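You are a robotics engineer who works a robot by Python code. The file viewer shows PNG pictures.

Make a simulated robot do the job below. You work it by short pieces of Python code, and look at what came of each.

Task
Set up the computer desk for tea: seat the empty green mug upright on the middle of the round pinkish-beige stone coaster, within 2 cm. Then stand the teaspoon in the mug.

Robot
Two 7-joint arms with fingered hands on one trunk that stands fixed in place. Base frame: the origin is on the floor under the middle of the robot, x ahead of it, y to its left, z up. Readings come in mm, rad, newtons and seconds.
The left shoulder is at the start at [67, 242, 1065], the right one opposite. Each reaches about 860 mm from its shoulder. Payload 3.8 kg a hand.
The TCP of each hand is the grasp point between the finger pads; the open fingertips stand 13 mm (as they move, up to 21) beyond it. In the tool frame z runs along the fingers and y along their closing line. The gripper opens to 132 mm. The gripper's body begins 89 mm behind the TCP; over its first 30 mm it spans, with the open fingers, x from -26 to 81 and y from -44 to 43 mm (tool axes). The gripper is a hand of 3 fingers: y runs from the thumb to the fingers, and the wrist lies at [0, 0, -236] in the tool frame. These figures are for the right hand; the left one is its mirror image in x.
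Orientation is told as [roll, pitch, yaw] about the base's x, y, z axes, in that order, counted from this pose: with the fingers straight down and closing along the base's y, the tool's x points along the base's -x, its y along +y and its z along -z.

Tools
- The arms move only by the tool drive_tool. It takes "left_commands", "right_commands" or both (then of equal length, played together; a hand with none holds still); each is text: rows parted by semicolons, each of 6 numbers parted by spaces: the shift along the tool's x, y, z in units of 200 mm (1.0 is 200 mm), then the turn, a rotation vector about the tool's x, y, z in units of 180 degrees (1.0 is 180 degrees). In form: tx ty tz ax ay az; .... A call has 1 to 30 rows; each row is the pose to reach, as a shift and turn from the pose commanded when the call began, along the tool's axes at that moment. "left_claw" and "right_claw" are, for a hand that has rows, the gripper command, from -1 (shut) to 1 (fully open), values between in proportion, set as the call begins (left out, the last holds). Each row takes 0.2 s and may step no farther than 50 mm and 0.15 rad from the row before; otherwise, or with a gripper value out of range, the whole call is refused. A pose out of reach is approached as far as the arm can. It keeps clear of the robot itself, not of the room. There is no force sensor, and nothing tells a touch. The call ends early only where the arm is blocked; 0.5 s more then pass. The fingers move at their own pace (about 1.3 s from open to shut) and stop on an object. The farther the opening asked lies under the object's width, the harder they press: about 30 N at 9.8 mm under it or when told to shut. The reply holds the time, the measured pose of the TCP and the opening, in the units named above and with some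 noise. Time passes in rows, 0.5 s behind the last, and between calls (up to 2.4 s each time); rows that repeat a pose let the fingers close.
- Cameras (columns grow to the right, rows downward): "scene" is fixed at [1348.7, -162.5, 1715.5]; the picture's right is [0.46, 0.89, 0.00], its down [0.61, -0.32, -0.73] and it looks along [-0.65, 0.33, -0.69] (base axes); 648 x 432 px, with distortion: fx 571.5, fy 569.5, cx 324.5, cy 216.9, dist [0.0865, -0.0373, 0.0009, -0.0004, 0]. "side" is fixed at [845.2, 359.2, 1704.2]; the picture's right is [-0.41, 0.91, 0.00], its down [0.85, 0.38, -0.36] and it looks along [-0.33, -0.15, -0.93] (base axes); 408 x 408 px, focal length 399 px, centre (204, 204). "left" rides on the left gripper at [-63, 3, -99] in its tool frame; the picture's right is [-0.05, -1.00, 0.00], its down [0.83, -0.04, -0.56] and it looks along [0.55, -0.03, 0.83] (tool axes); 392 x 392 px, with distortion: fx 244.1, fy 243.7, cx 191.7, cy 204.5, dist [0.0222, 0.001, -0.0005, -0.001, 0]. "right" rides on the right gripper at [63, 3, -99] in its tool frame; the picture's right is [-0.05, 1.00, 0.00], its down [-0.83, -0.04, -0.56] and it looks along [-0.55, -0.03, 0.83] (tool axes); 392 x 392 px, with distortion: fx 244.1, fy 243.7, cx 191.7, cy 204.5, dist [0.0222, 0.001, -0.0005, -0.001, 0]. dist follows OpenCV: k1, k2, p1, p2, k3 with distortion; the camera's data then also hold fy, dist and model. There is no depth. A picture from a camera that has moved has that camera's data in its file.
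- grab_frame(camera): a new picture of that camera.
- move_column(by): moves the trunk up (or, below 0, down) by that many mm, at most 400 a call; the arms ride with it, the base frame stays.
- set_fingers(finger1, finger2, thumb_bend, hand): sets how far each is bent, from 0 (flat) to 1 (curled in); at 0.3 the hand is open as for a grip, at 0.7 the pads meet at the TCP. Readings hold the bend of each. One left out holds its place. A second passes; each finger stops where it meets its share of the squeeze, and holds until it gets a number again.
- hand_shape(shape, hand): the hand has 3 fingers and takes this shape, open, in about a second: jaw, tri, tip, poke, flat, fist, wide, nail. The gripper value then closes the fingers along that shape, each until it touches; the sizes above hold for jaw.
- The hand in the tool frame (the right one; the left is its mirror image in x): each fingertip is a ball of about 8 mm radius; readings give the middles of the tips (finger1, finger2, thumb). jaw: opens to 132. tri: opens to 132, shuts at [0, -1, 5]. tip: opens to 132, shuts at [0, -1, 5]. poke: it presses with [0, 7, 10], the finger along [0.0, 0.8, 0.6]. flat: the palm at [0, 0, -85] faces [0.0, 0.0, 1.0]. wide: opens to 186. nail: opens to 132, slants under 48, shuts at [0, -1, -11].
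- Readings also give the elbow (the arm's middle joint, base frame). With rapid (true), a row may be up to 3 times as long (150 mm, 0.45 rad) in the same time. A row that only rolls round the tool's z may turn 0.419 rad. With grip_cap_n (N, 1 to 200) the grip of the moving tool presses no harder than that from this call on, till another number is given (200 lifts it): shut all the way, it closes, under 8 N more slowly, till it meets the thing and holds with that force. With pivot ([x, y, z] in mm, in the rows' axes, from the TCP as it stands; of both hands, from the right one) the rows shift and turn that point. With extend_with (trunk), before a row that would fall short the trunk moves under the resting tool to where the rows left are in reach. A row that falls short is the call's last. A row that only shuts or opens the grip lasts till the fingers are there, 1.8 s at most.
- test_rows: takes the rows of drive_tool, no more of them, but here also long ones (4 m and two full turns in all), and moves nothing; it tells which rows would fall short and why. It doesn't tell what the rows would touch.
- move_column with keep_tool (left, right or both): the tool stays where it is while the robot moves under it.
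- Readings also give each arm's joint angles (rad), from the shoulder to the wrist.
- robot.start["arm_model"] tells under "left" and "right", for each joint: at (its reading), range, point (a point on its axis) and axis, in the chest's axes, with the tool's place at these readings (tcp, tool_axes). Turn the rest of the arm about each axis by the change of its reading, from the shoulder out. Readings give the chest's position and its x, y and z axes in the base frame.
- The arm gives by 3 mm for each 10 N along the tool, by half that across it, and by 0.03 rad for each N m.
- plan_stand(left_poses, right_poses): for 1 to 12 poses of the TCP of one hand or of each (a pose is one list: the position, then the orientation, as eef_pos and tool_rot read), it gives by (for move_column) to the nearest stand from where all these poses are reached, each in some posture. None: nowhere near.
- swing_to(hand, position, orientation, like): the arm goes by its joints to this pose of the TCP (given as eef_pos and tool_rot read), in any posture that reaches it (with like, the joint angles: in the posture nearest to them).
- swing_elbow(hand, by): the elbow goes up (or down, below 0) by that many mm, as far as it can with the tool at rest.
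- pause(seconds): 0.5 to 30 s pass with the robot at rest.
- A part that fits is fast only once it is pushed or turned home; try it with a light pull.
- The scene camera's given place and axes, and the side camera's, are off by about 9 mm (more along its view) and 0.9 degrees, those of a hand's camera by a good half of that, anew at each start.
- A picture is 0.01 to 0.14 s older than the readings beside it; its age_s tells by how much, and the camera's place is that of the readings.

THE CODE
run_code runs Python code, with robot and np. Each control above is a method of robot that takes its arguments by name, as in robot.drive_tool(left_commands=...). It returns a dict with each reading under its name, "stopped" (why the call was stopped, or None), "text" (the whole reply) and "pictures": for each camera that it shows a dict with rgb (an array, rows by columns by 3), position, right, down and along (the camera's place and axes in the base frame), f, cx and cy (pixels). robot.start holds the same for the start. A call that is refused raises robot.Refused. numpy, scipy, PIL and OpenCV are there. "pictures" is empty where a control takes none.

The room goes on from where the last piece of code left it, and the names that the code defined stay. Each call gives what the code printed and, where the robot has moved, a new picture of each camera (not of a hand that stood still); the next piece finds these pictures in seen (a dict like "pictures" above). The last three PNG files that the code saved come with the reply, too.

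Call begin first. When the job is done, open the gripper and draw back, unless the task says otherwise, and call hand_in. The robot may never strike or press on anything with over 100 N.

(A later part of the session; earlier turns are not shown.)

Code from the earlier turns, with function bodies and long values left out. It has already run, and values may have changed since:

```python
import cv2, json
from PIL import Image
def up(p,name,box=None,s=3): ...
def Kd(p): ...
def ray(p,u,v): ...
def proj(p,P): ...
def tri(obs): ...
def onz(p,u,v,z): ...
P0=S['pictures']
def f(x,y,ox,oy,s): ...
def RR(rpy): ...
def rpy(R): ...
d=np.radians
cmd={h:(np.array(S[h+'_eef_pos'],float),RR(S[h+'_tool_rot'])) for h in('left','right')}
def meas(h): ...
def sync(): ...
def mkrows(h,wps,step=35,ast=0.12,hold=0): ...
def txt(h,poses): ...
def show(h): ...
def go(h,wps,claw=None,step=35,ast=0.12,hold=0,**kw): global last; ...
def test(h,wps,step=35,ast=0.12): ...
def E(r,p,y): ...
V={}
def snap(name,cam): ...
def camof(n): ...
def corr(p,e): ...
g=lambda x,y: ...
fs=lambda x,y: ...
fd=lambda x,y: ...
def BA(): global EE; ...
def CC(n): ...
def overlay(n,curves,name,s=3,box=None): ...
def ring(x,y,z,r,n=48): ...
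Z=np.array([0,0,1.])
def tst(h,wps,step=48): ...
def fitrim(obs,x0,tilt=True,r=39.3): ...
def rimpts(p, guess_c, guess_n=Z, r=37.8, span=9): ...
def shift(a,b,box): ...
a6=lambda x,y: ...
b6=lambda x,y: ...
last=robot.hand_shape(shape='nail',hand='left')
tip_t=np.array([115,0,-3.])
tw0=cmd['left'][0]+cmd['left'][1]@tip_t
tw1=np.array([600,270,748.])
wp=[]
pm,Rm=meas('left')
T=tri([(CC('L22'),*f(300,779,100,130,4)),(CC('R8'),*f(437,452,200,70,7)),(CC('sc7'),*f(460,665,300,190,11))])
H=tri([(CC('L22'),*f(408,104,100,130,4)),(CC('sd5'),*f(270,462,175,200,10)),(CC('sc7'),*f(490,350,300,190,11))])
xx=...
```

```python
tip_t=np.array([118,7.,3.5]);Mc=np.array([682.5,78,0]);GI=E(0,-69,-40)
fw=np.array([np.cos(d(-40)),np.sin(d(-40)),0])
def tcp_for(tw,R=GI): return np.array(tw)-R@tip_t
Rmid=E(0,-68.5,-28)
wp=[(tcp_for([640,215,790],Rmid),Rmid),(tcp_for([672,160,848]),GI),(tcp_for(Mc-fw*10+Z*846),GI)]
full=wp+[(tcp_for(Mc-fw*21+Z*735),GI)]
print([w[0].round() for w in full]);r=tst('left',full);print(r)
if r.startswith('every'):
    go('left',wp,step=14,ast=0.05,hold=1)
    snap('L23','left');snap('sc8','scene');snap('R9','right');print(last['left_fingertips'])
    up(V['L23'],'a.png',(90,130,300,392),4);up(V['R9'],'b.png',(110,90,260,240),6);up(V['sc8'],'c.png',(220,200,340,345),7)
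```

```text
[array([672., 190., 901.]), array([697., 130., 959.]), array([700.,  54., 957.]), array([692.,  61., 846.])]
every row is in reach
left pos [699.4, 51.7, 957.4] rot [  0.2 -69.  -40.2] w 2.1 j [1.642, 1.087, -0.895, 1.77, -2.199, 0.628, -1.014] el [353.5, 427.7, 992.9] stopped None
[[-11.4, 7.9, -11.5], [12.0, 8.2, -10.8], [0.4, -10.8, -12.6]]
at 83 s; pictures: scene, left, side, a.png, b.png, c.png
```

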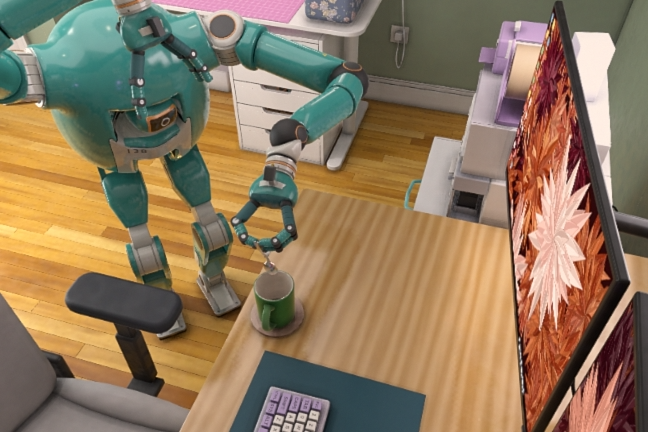

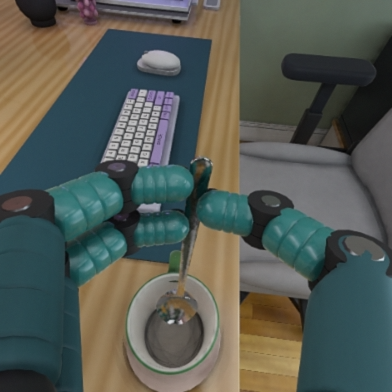

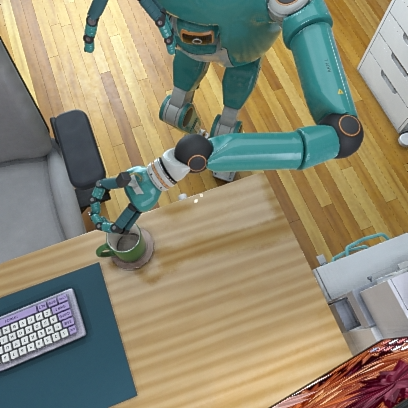

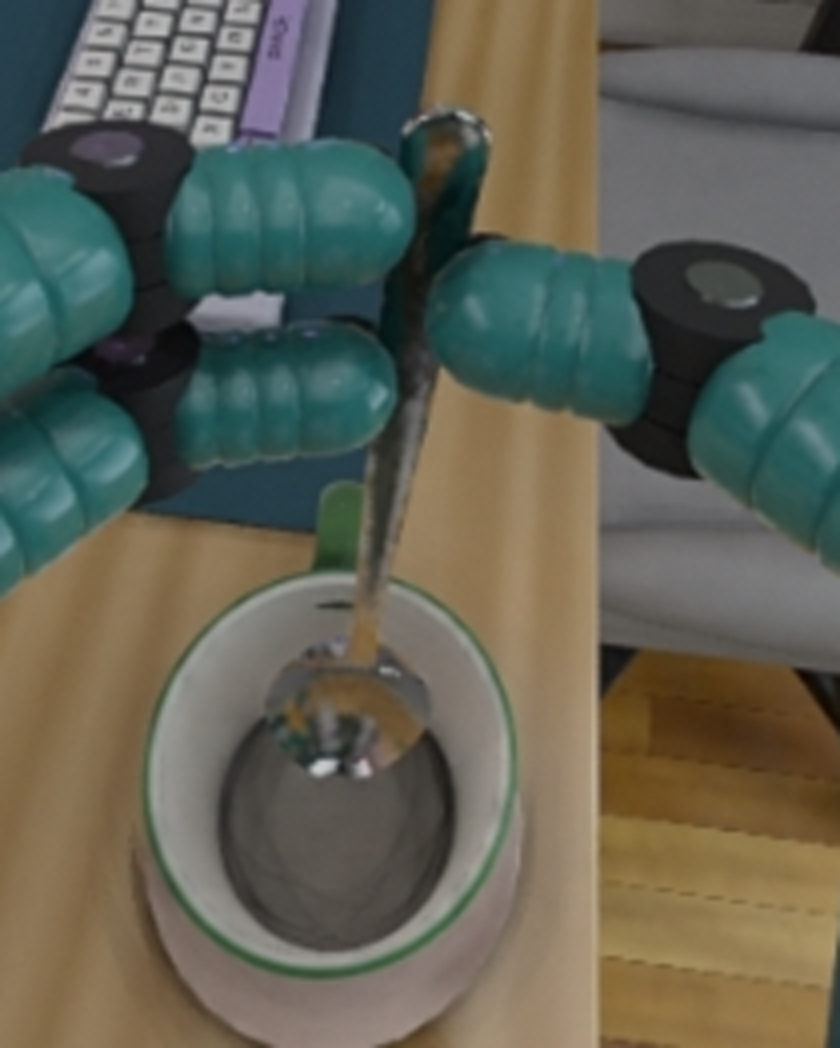

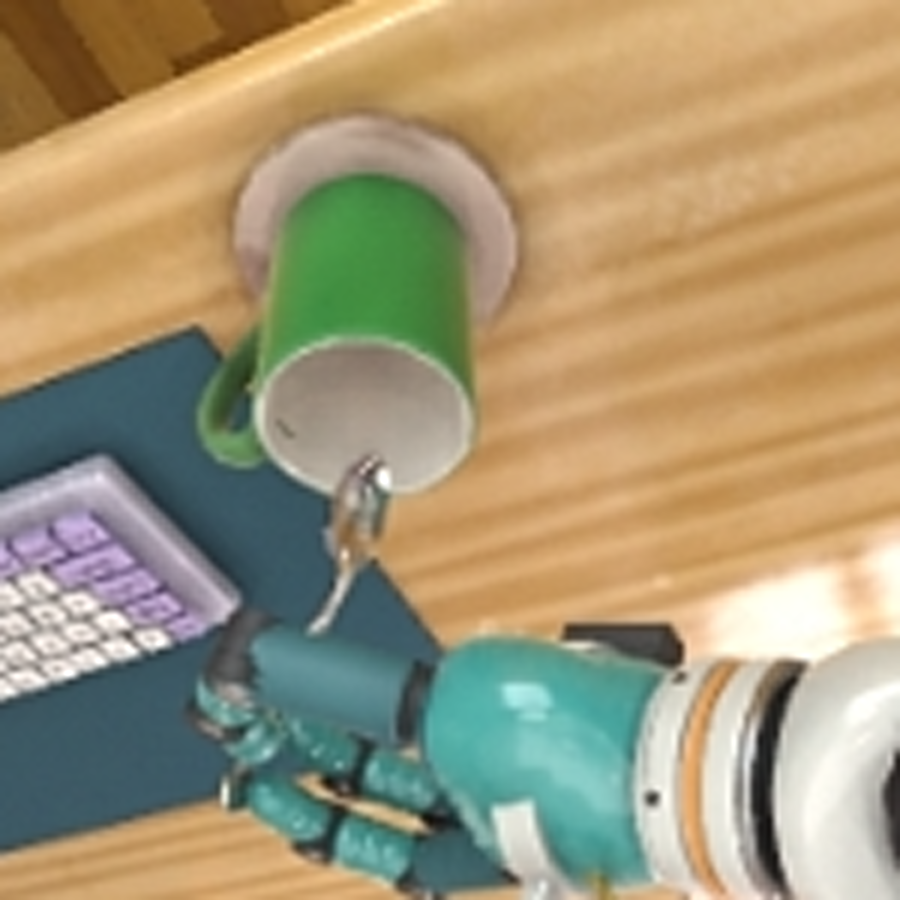

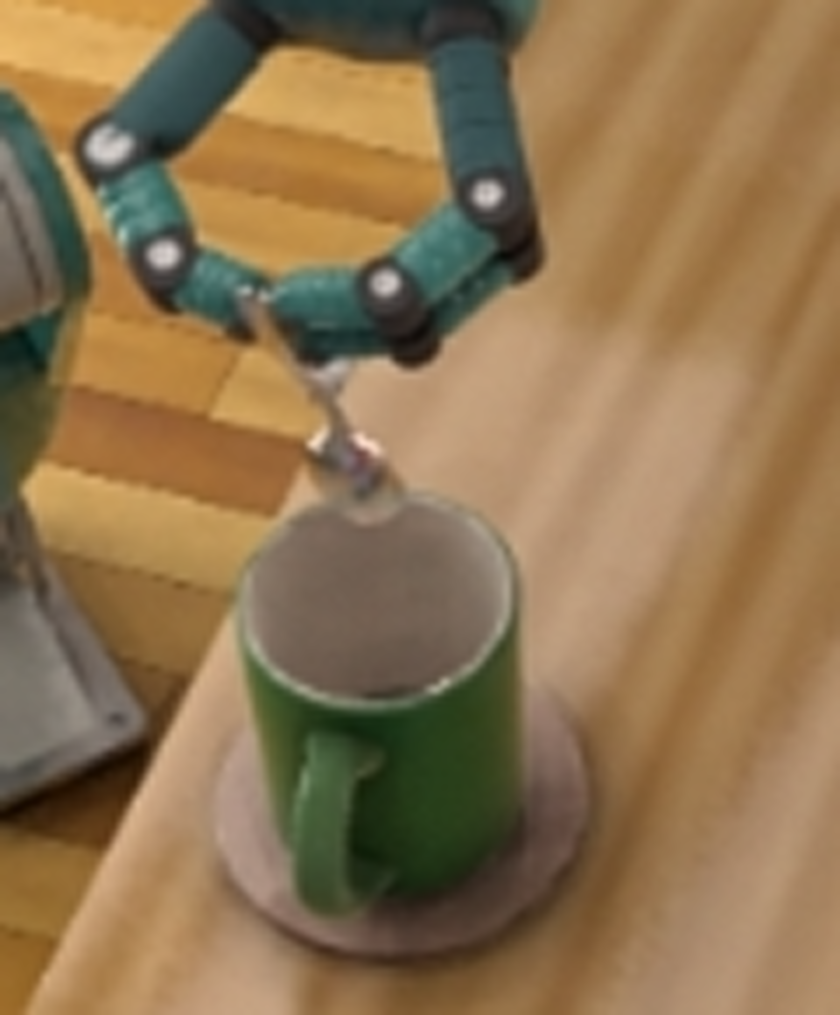

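```python
pm,Rm=meas('left')
T=tri([(CC('L23'),*f(340,780,90,130,4)),(CC('R9'),*f(375,455,110,90,6)),(CC('sc8'),*f(378,524,220,200,7))]);print(T,Rm.T@(T[0]-pm))
xm2=fitrim([(CC('L23'),[f(x,y,90,130,4) for x,y in((143,770),(335,570),(518,780),(320,977))]),(CC('R9'),[f(x,y,110,90,6) for x,y in((253,410),(360,337),(476,415))])],[683,79,821],False)
lf=np.array([-fw[1],fw[0],0]);print('tip rel',(T[0]-xm2[:3])@fw,(T[0]-xm2[:3])@lf)
Mc=Mc+lf*1.5
go('left',[(tcp_for(Mc-fw*13+Z*800),GI),(tcp_for(Mc-fw*21+Z*744),GI)],step=9,hold=1)
snap('L24','left');snap('sc9','scene');snap('R10','right');print(last['left_fingertips'])
up(V['L24'],'a.png',(70,130,300,392),4);up(V['R10'],'b.png',(110,90,260,240),6);up(V['sc9'],'c.png',(220,200,340,345),7)
```

```text
(array([675. ,  81.4, 844.5]), [1.7, 1.6, 0.7]) [118.94944794   6.90568152   5.21539994]
[681.563  78.218 824.797   0.      0.   ] rms 0.25
tip rel -7.072557307315727 -1.781207869067889
left pos [692.3, 59.5, 854.3] rot [  0.  -68.9 -40.2] w 2.1 j [1.424, 1.035, -0.895, 1.763, -2.428, 0.497, -0.956] el [331.8, 430.4, 933.7] stopped None
[[-11.4, 7.9, -11.5], [12.0, 8.2, -10.8], [0.4, -10.8, -12.6]]
at 86 s; pictures: scene, left, side, a.png, b.png, c.png
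```

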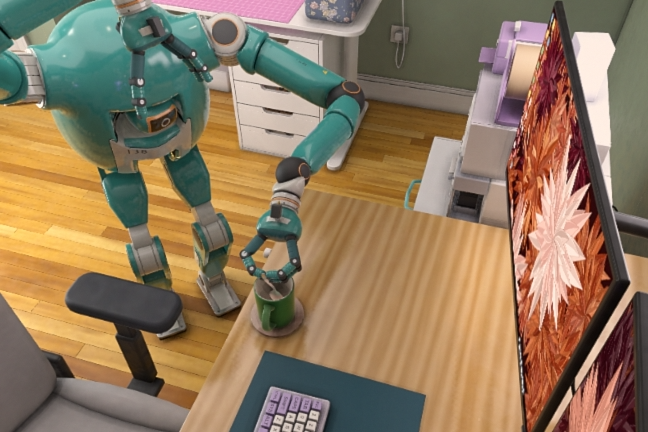

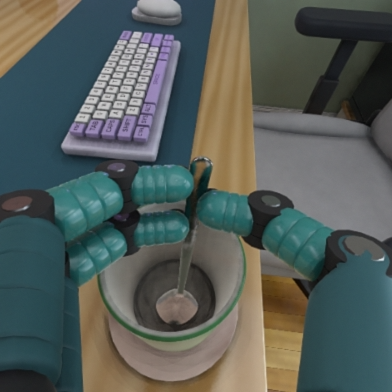

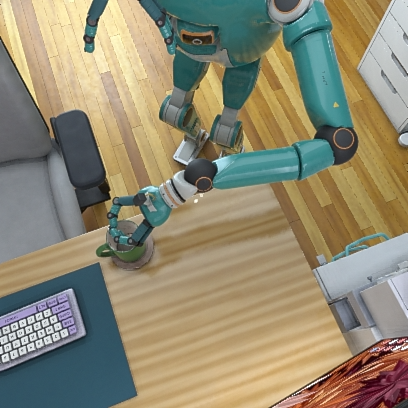

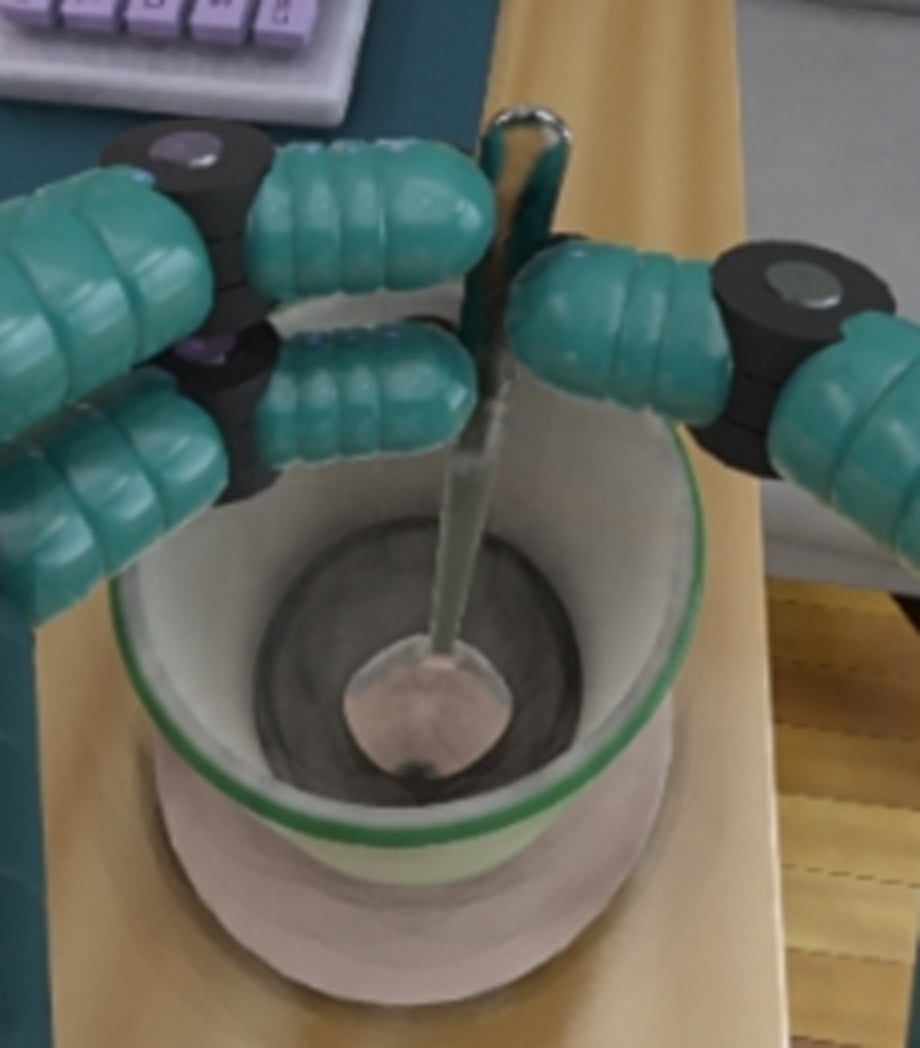

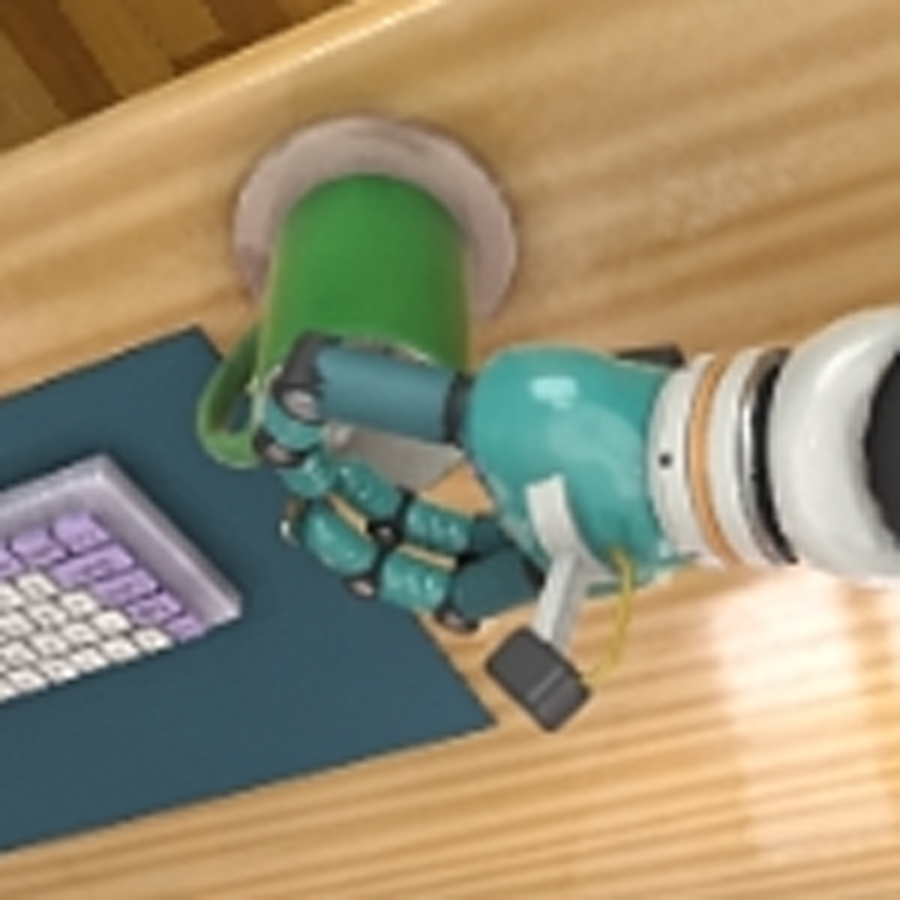

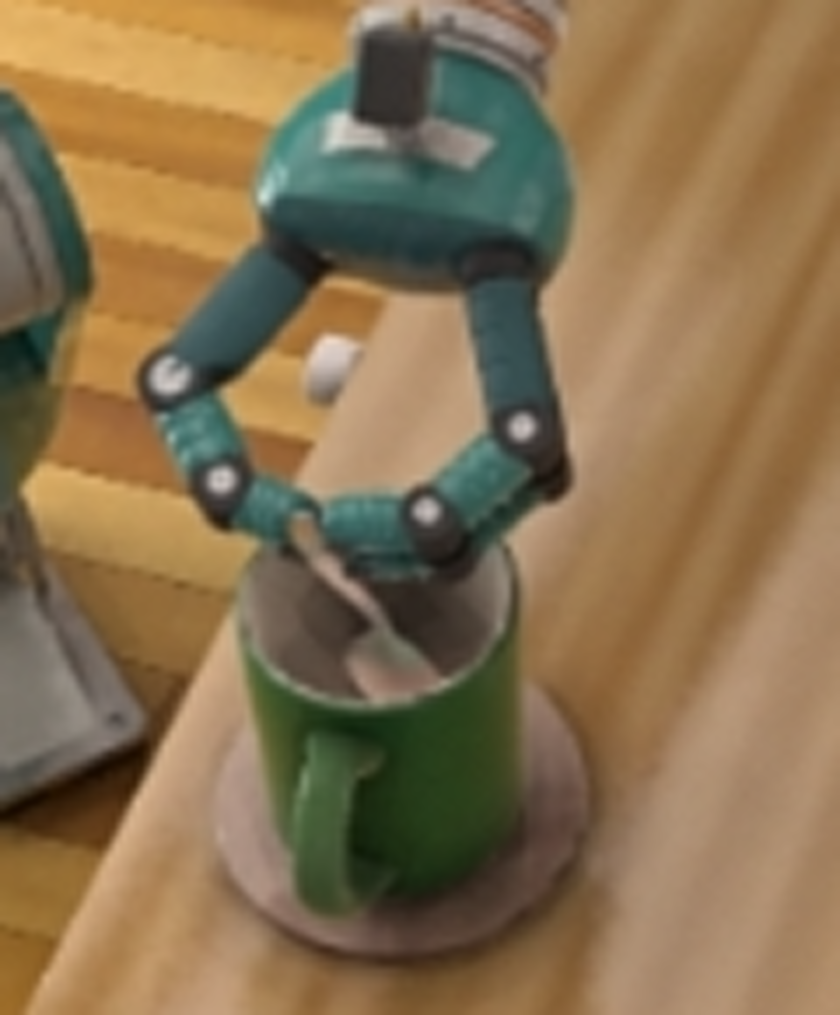

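```python
ref=V['L24']['rgb'];ims=[ref]
for z in(741,739,737.5,736):
    go('left',[(tcp_for(Mc-fw*23+Z*z),GI)],step=3)
    im=snap('t','left')['rgb'];ims.append(im)
    s1=shift(ref,im,(188,152,216,172));s2=shift(ref,im,(153,285,202,328));print(z,s1,s2)
    if (s1 is not None and np.linalg.norm(s1)>0.9) or (s2 is not None and np.linalg.norm(s2)>1.2):break
Image.fromarray(cv2.resize(np.hstack([i[140:350,140:230] for i in ims]),None,fx=4,fy=4,interpolation=cv2.INTER_CUBIC)).save('a.png')
```

```text
left pos [690.6, 62.4, 851.5] rot [ -0.1 -68.7 -40.1] w 2.1 j [1.417, 1.037, -0.894, 1.765, -2.433, 0.494, -0.956] el [334.8, 433.7, 934.1] stopped None
741 [-0.06 -0.03] [-0.25 -1.82]
at 87 s; pictures: scene, side, a.png
```

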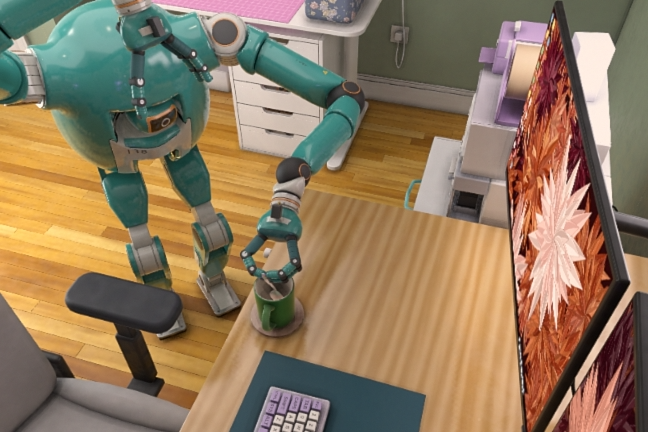

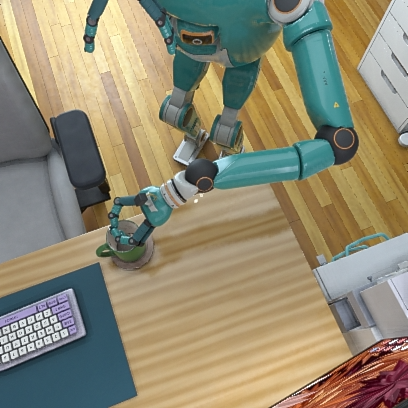

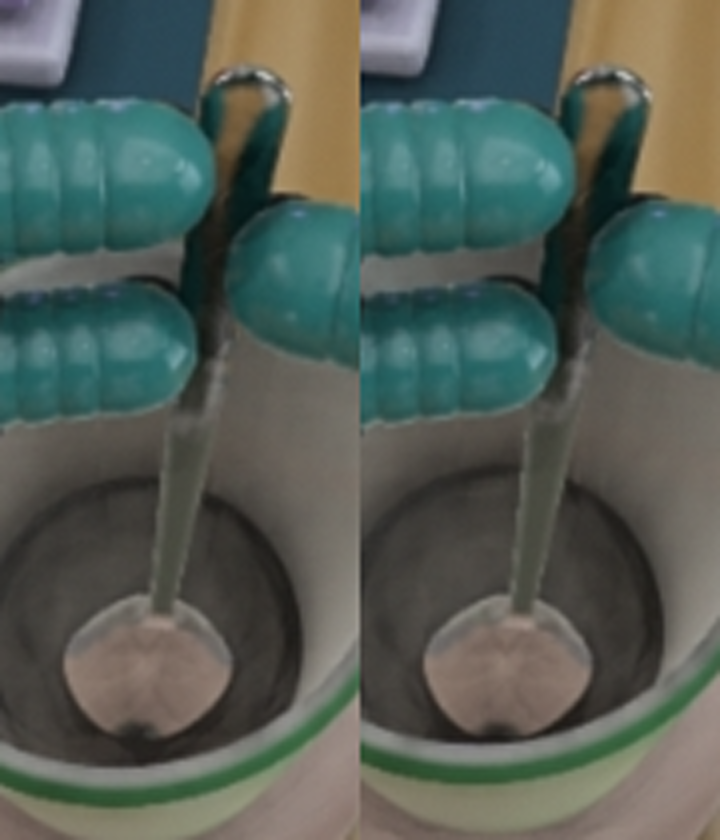

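```python
ims=[ref]
for z in(739,737.5,736,734.8):
    go('left',[(tcp_for(Mc-fw*22+Z*z),GI)],step=3)
    im=snap('t','left')['rgb'];ims.append(im)
    s1=shift(ref,im,(188,152,216,172));s2=shift(ref,im,(155,280,200,312));print(z,s1,s2)
    if (s1 is not None and np.linalg.norm(s1)>0.7) or (s2 is not None and np.linalg.norm(s2)>1.0):break
Image.fromarray(cv2.resize(np.hstack([i[140:350,140:230] for i in ims]),None,fx=4,fy=4,interpolation=cv2.INTER_CUBIC)).save('a.png')
up(snap('sc9','scene'),'c.png',(220,200,340,345),7)
```

```text
left pos [690.3, 61.1, 850.0] rot [  0.1 -68.7 -40.1] w 2.1 j [1.414, 1.033, -0.894, 1.763, -2.436, 0.492, -0.956] el [330.4, 434.6, 933.2] stopped None
739 [-0.06 -0.05] [0.02 0.02]
left pos [690.6, 61.0, 848.2] rot [  0.1 -68.9 -40.2] w 2.1 j [1.41, 1.03, -0.892, 1.763, -2.442, 0.492, -0.955] el [331.9, 433.2, 932.5] stopped None
737.5 [-0.12 -0.02] [ 0.03 -0.01]
left pos [690.7, 61.1, 846.2] rot [  0.1 -68.8 -40. ] w 2.1 j [1.405, 1.028, -0.892, 1.761, -2.447, 0.49, -0.955] el [330.4, 432.6, 929.8] stopped None
736 [-0.07 -0.1 ] [ 0.02 -0.04]
left pos [691.0, 61.4, 846.6] rot [  0.  -68.8 -40. ] w 2.1 j [1.405, 1.028, -0.892, 1.758, -2.445, 0.487, -0.958] el [329.6, 431.9, 926.8] stopped None
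734.8 [-0.13 -0.05] [ 0.02 -0.1 ]
at 89 s; pictures: scene, left, side, a.png, c.png
```

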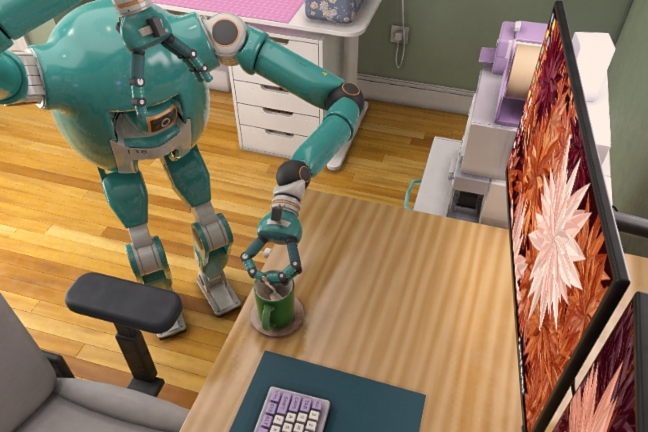

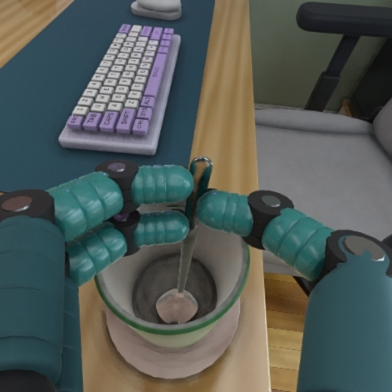

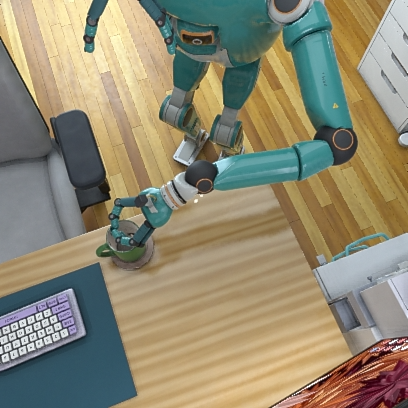

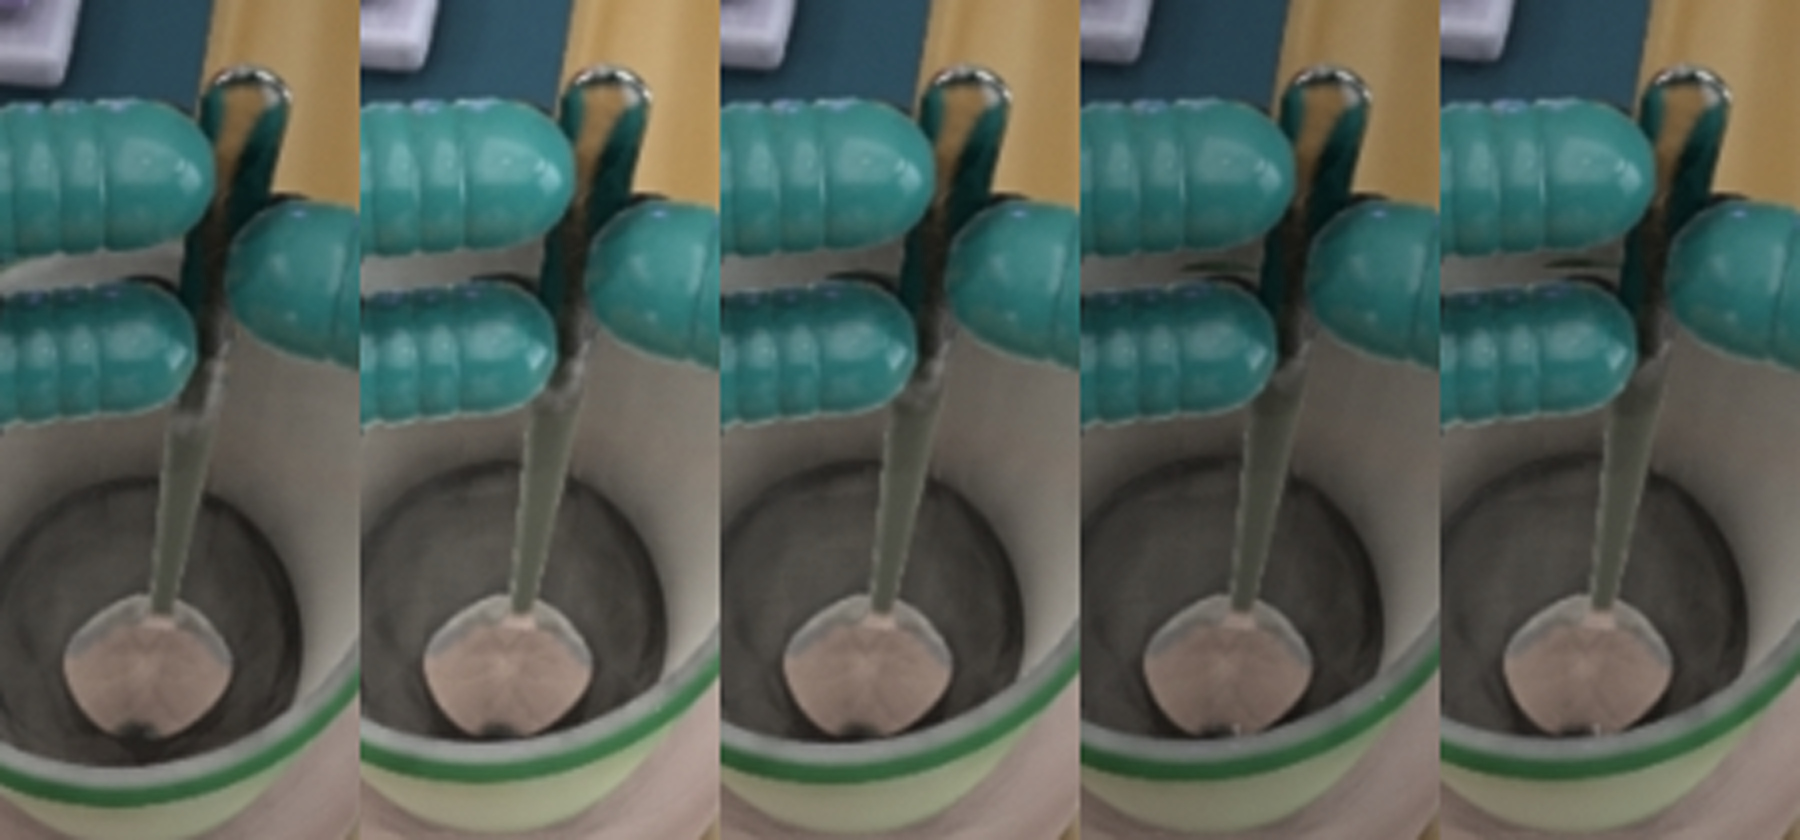

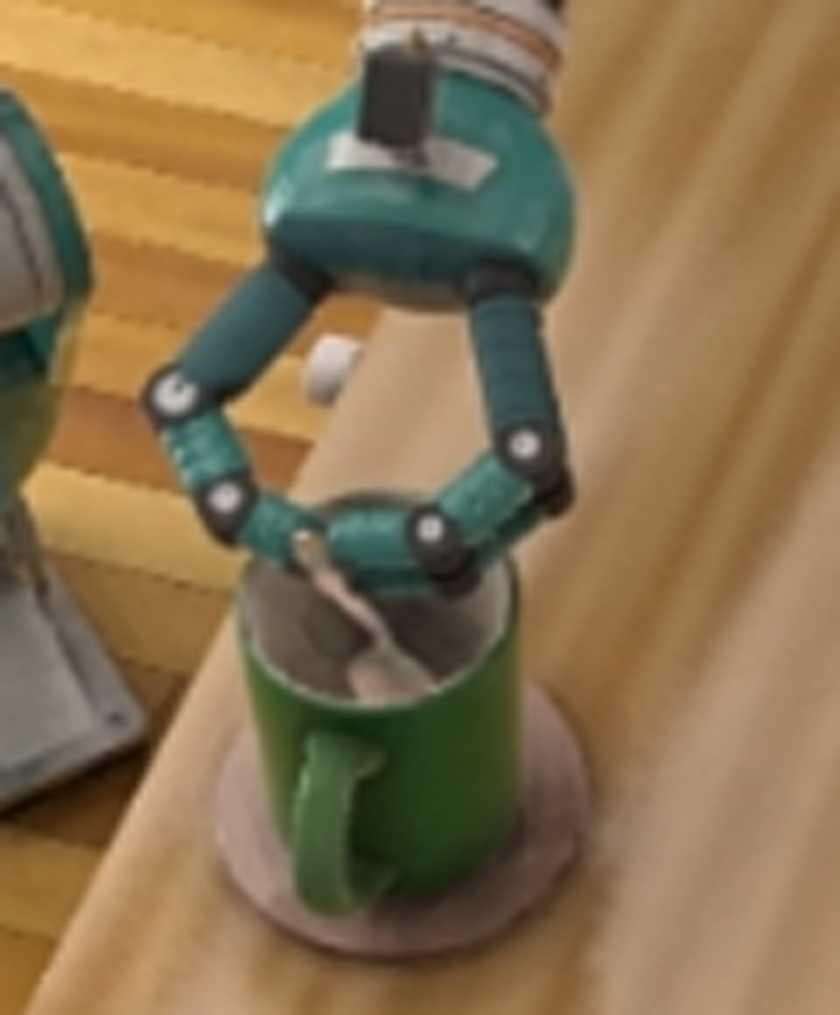

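```python
P=tcp_for(Mc-fw*22+Z*735.3)
go('left',[(P,GI)],claw=-1+2*24/132,hold=7)
print(last['left_fingertips'])
snap('L25','left');up(V['L25'],'a.png',(70,100,300,392),4);up(snap('sc9','scene'),'c.png',(220,200,340,345),7)
```

```text
left pos [691.1, 61.6, 846.8] rot [  0.1 -68.8 -40. ] w 22.7 j [1.405, 1.028, -0.892, 1.758, -2.445, 0.487, -0.958] el [330.8, 432.8, 928.0] stopped None
[[-11.7, 20.2, -11.0], [12.1, 20.3, -11.8], [-0.5, -20.7, -12.2]]
at 91 s; pictures: scene, left, side, a.png, c.png
```

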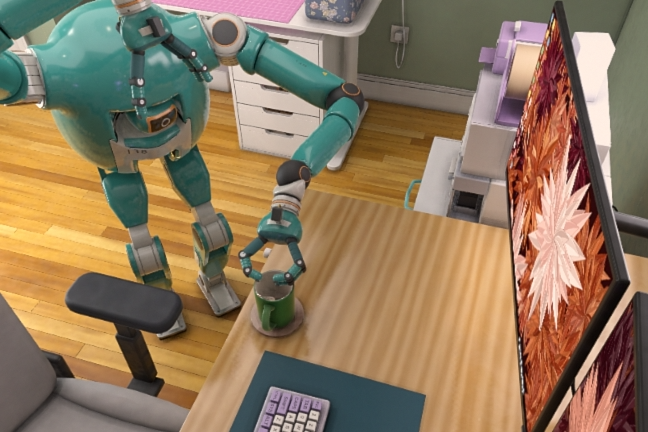

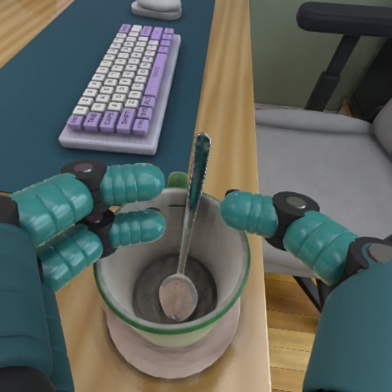

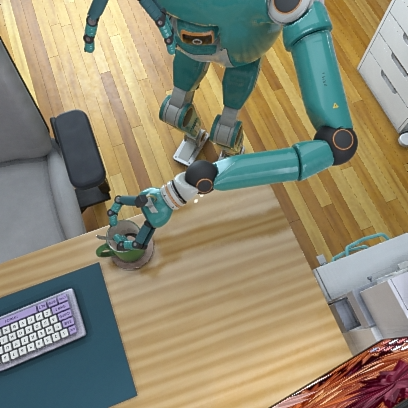

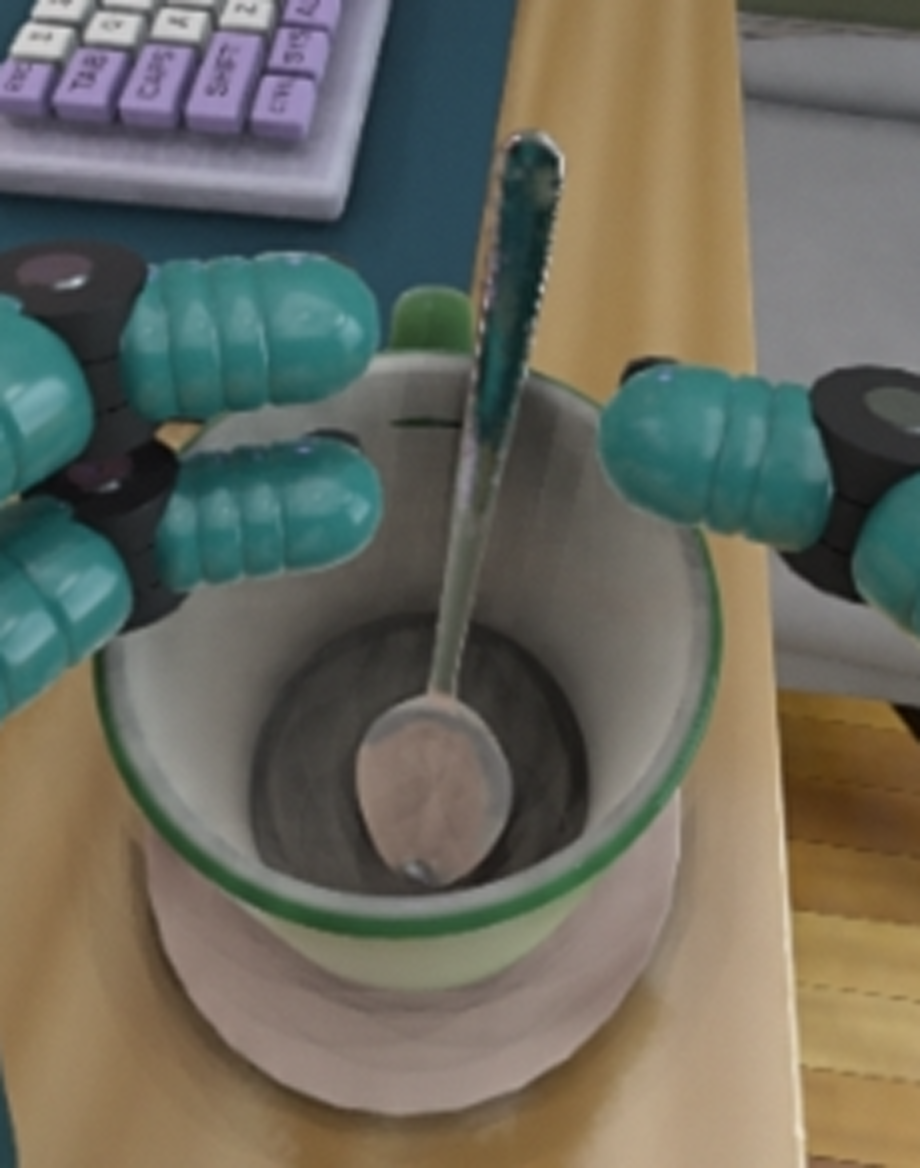

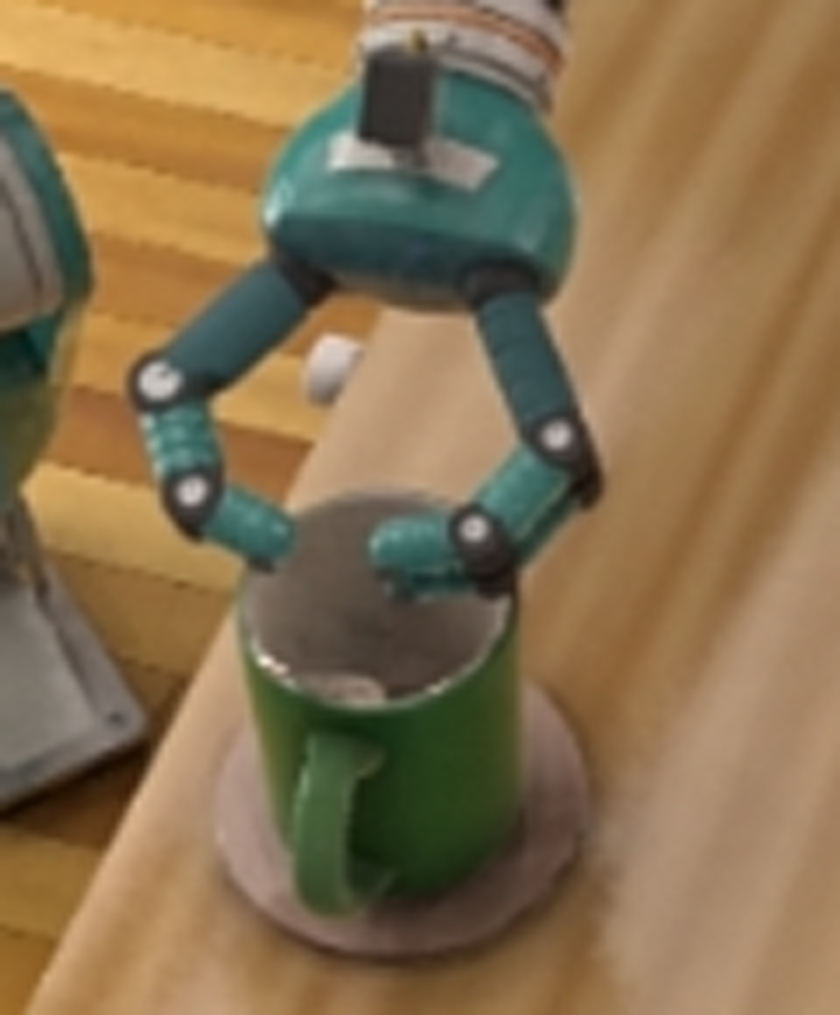

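```python
go('left',[(P+Z*25-fw*15,GI),(P+Z*70-fw*95,E(0,-64,-38))],step=12)
go('left',[((590,220,940),E(0,-55,-30))],claw=1,step=20,hold=3)
last=robot.pause(seconds=3)
snap('L26','left');snap('R11','right');snap('sd6','side');snap('sc10','scene')
up(V['L26'],'a.png',None,3);up(V['R11'],'b.png',(110,90,260,240),6);up(V['sd6'],'c.png',(70,190,190,300),7)
for k,n in(('scene','sc10'),('side','sd6')):
    print(k,'chair shift px',shift(P0[k]['rgb'],V[n]['rgb'],(40,260,140,420) if k=='scene' else (0,100,115,215)),'keyboard',shift(P0[k]['rgb'],V[n]['rgb'],(245,375,345,430) if k=='scene' else (0,280,100,375)))
```

```text
left pos [618.1, 123.2, 916.5] rot [  0.2 -63.8 -38.3] w 22.7 j [1.421, 1.365, -0.806, 2.105, -2.238, 0.651, -0.876] el [284.3, 498.6, 1002.2] stopped None
left pos [590.2, 218.6, 939.9] rot [ -0.5 -54.9 -29.7] w 131.2 j [1.415, 1.672, -0.749, 2.171, -1.909, 0.709, -0.949] el [215.8, 534.8, 1071.1] stopped None
scene chair shift px [-0.29  0.06] keyboard [ 0.01 -0.01]
side chair shift px [-0.11 -0.05] keyboard [-0.01  0.01]
at 99 s; pictures: scene, left, side, a.png, b.png, c.png
```

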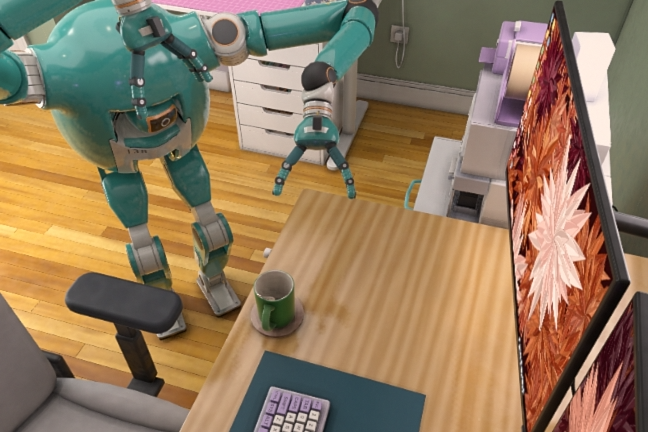

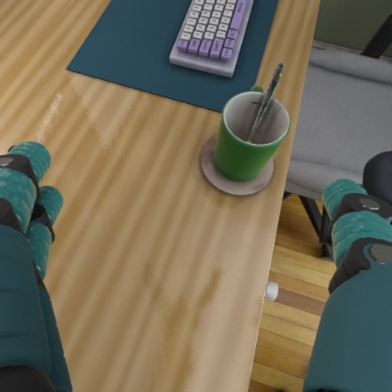

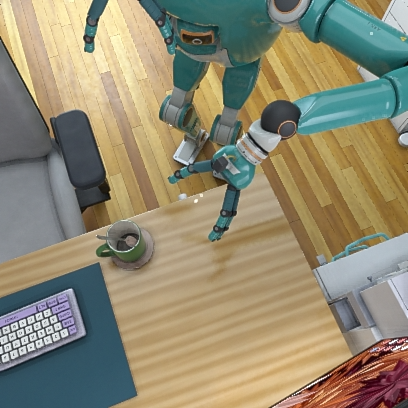

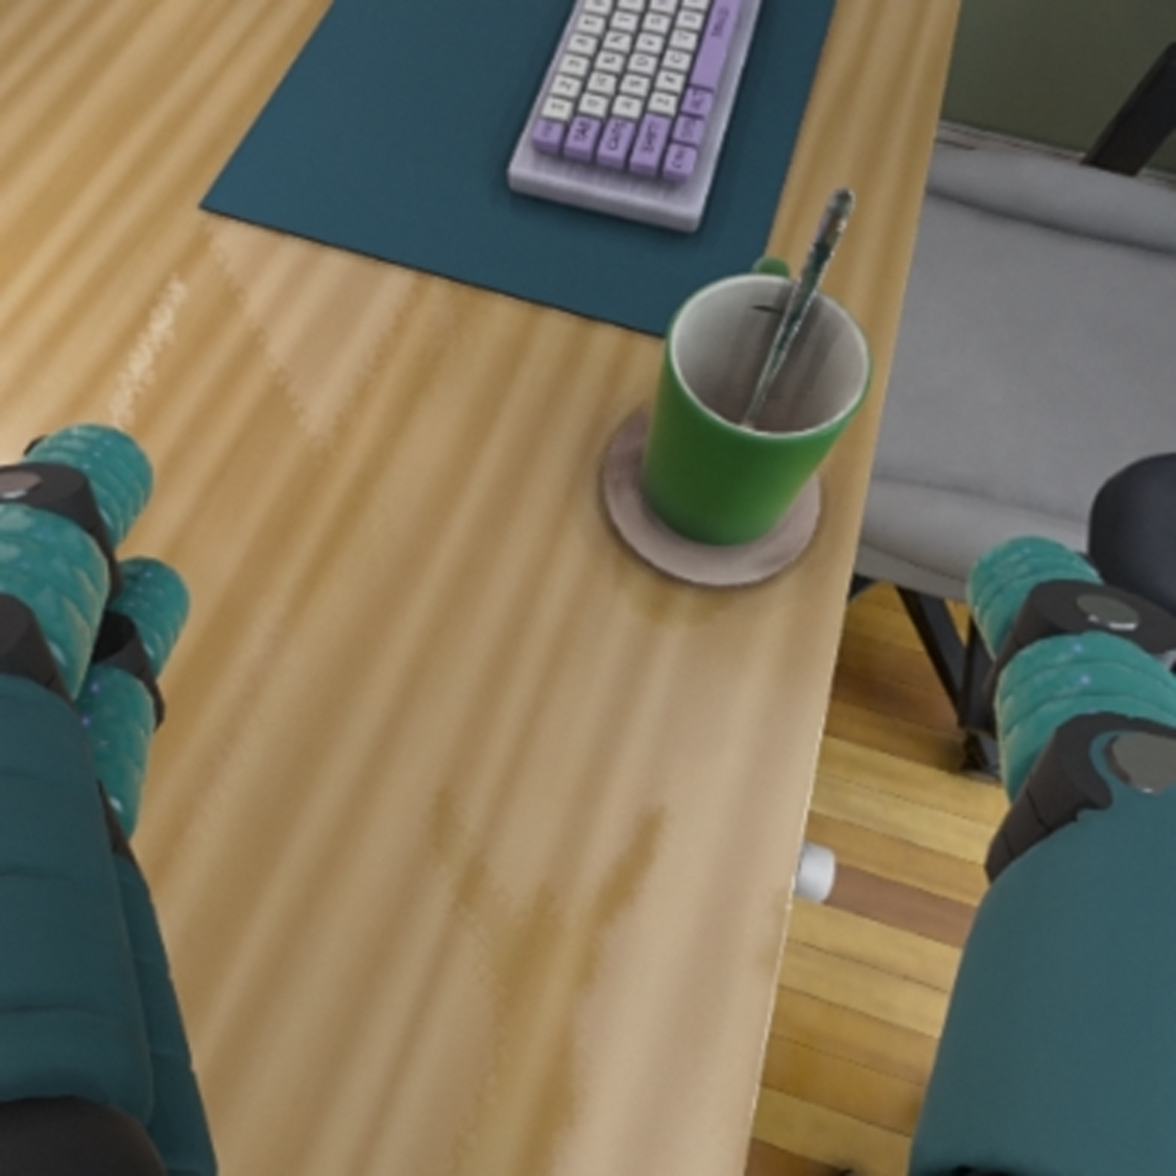

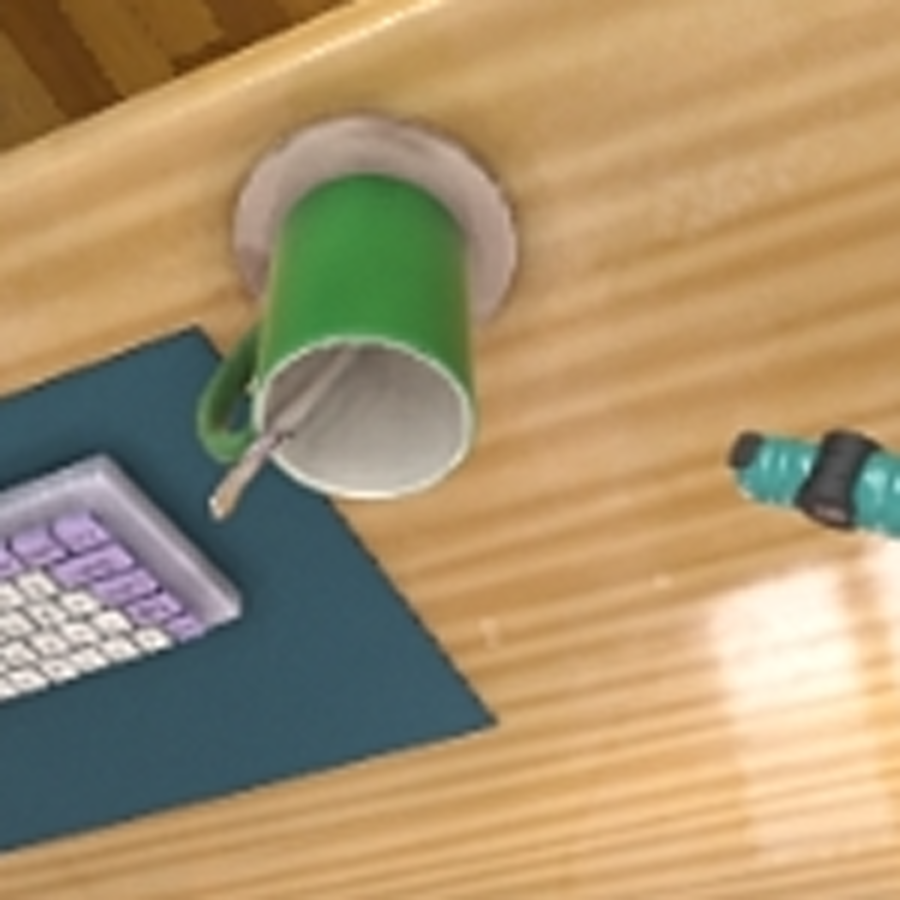

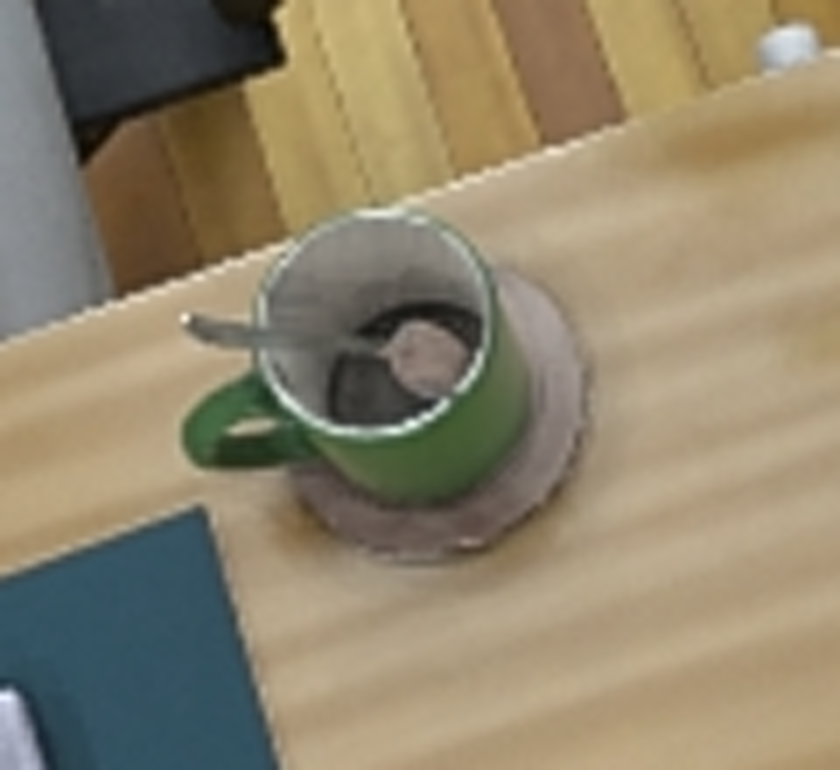

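```python
xm=fitrim([(CC('L26'),[g(666,340),g(755,274),g(871,370),g(785,437)]),(CC('R11'),[f(x,y,110,90,6) for x,y in((253,410),(360,337),(476,415),(375,499))]),(CC('sd6'),[f(x,y,70,190,7) for x,y in((253,320),(375,208),(497,315),(370,438))])],[683,79,821])
xc=fitrim([(CC('L26'),[g(603,480),g(720,586),g(821,505),g(640,555)]),(CC('R11'),[f(x,y,110,90,6) for x,y in((235,230),(365,117),(517,240))]),(CC('sd6'),[f(x,y,70,190,7) for x,y in((590,395),(430,560),(330,525))])],[683,79,726],False,55.4)
print('offset',np.linalg.norm(xm[:2]-xc[:2]))
```

```text
[ 6.83277e+02  7.84470e+01  8.22880e+02  2.10000e-02 -1.00000e-03] rms 0.35
[682.781  79.144 724.918   0.      0.   ] rms 0.28
offset 0.855570999048078
at 99 s; pictures: none, as the robot has not moved
```

Request:
hand_in()

```text
Handed in.
```

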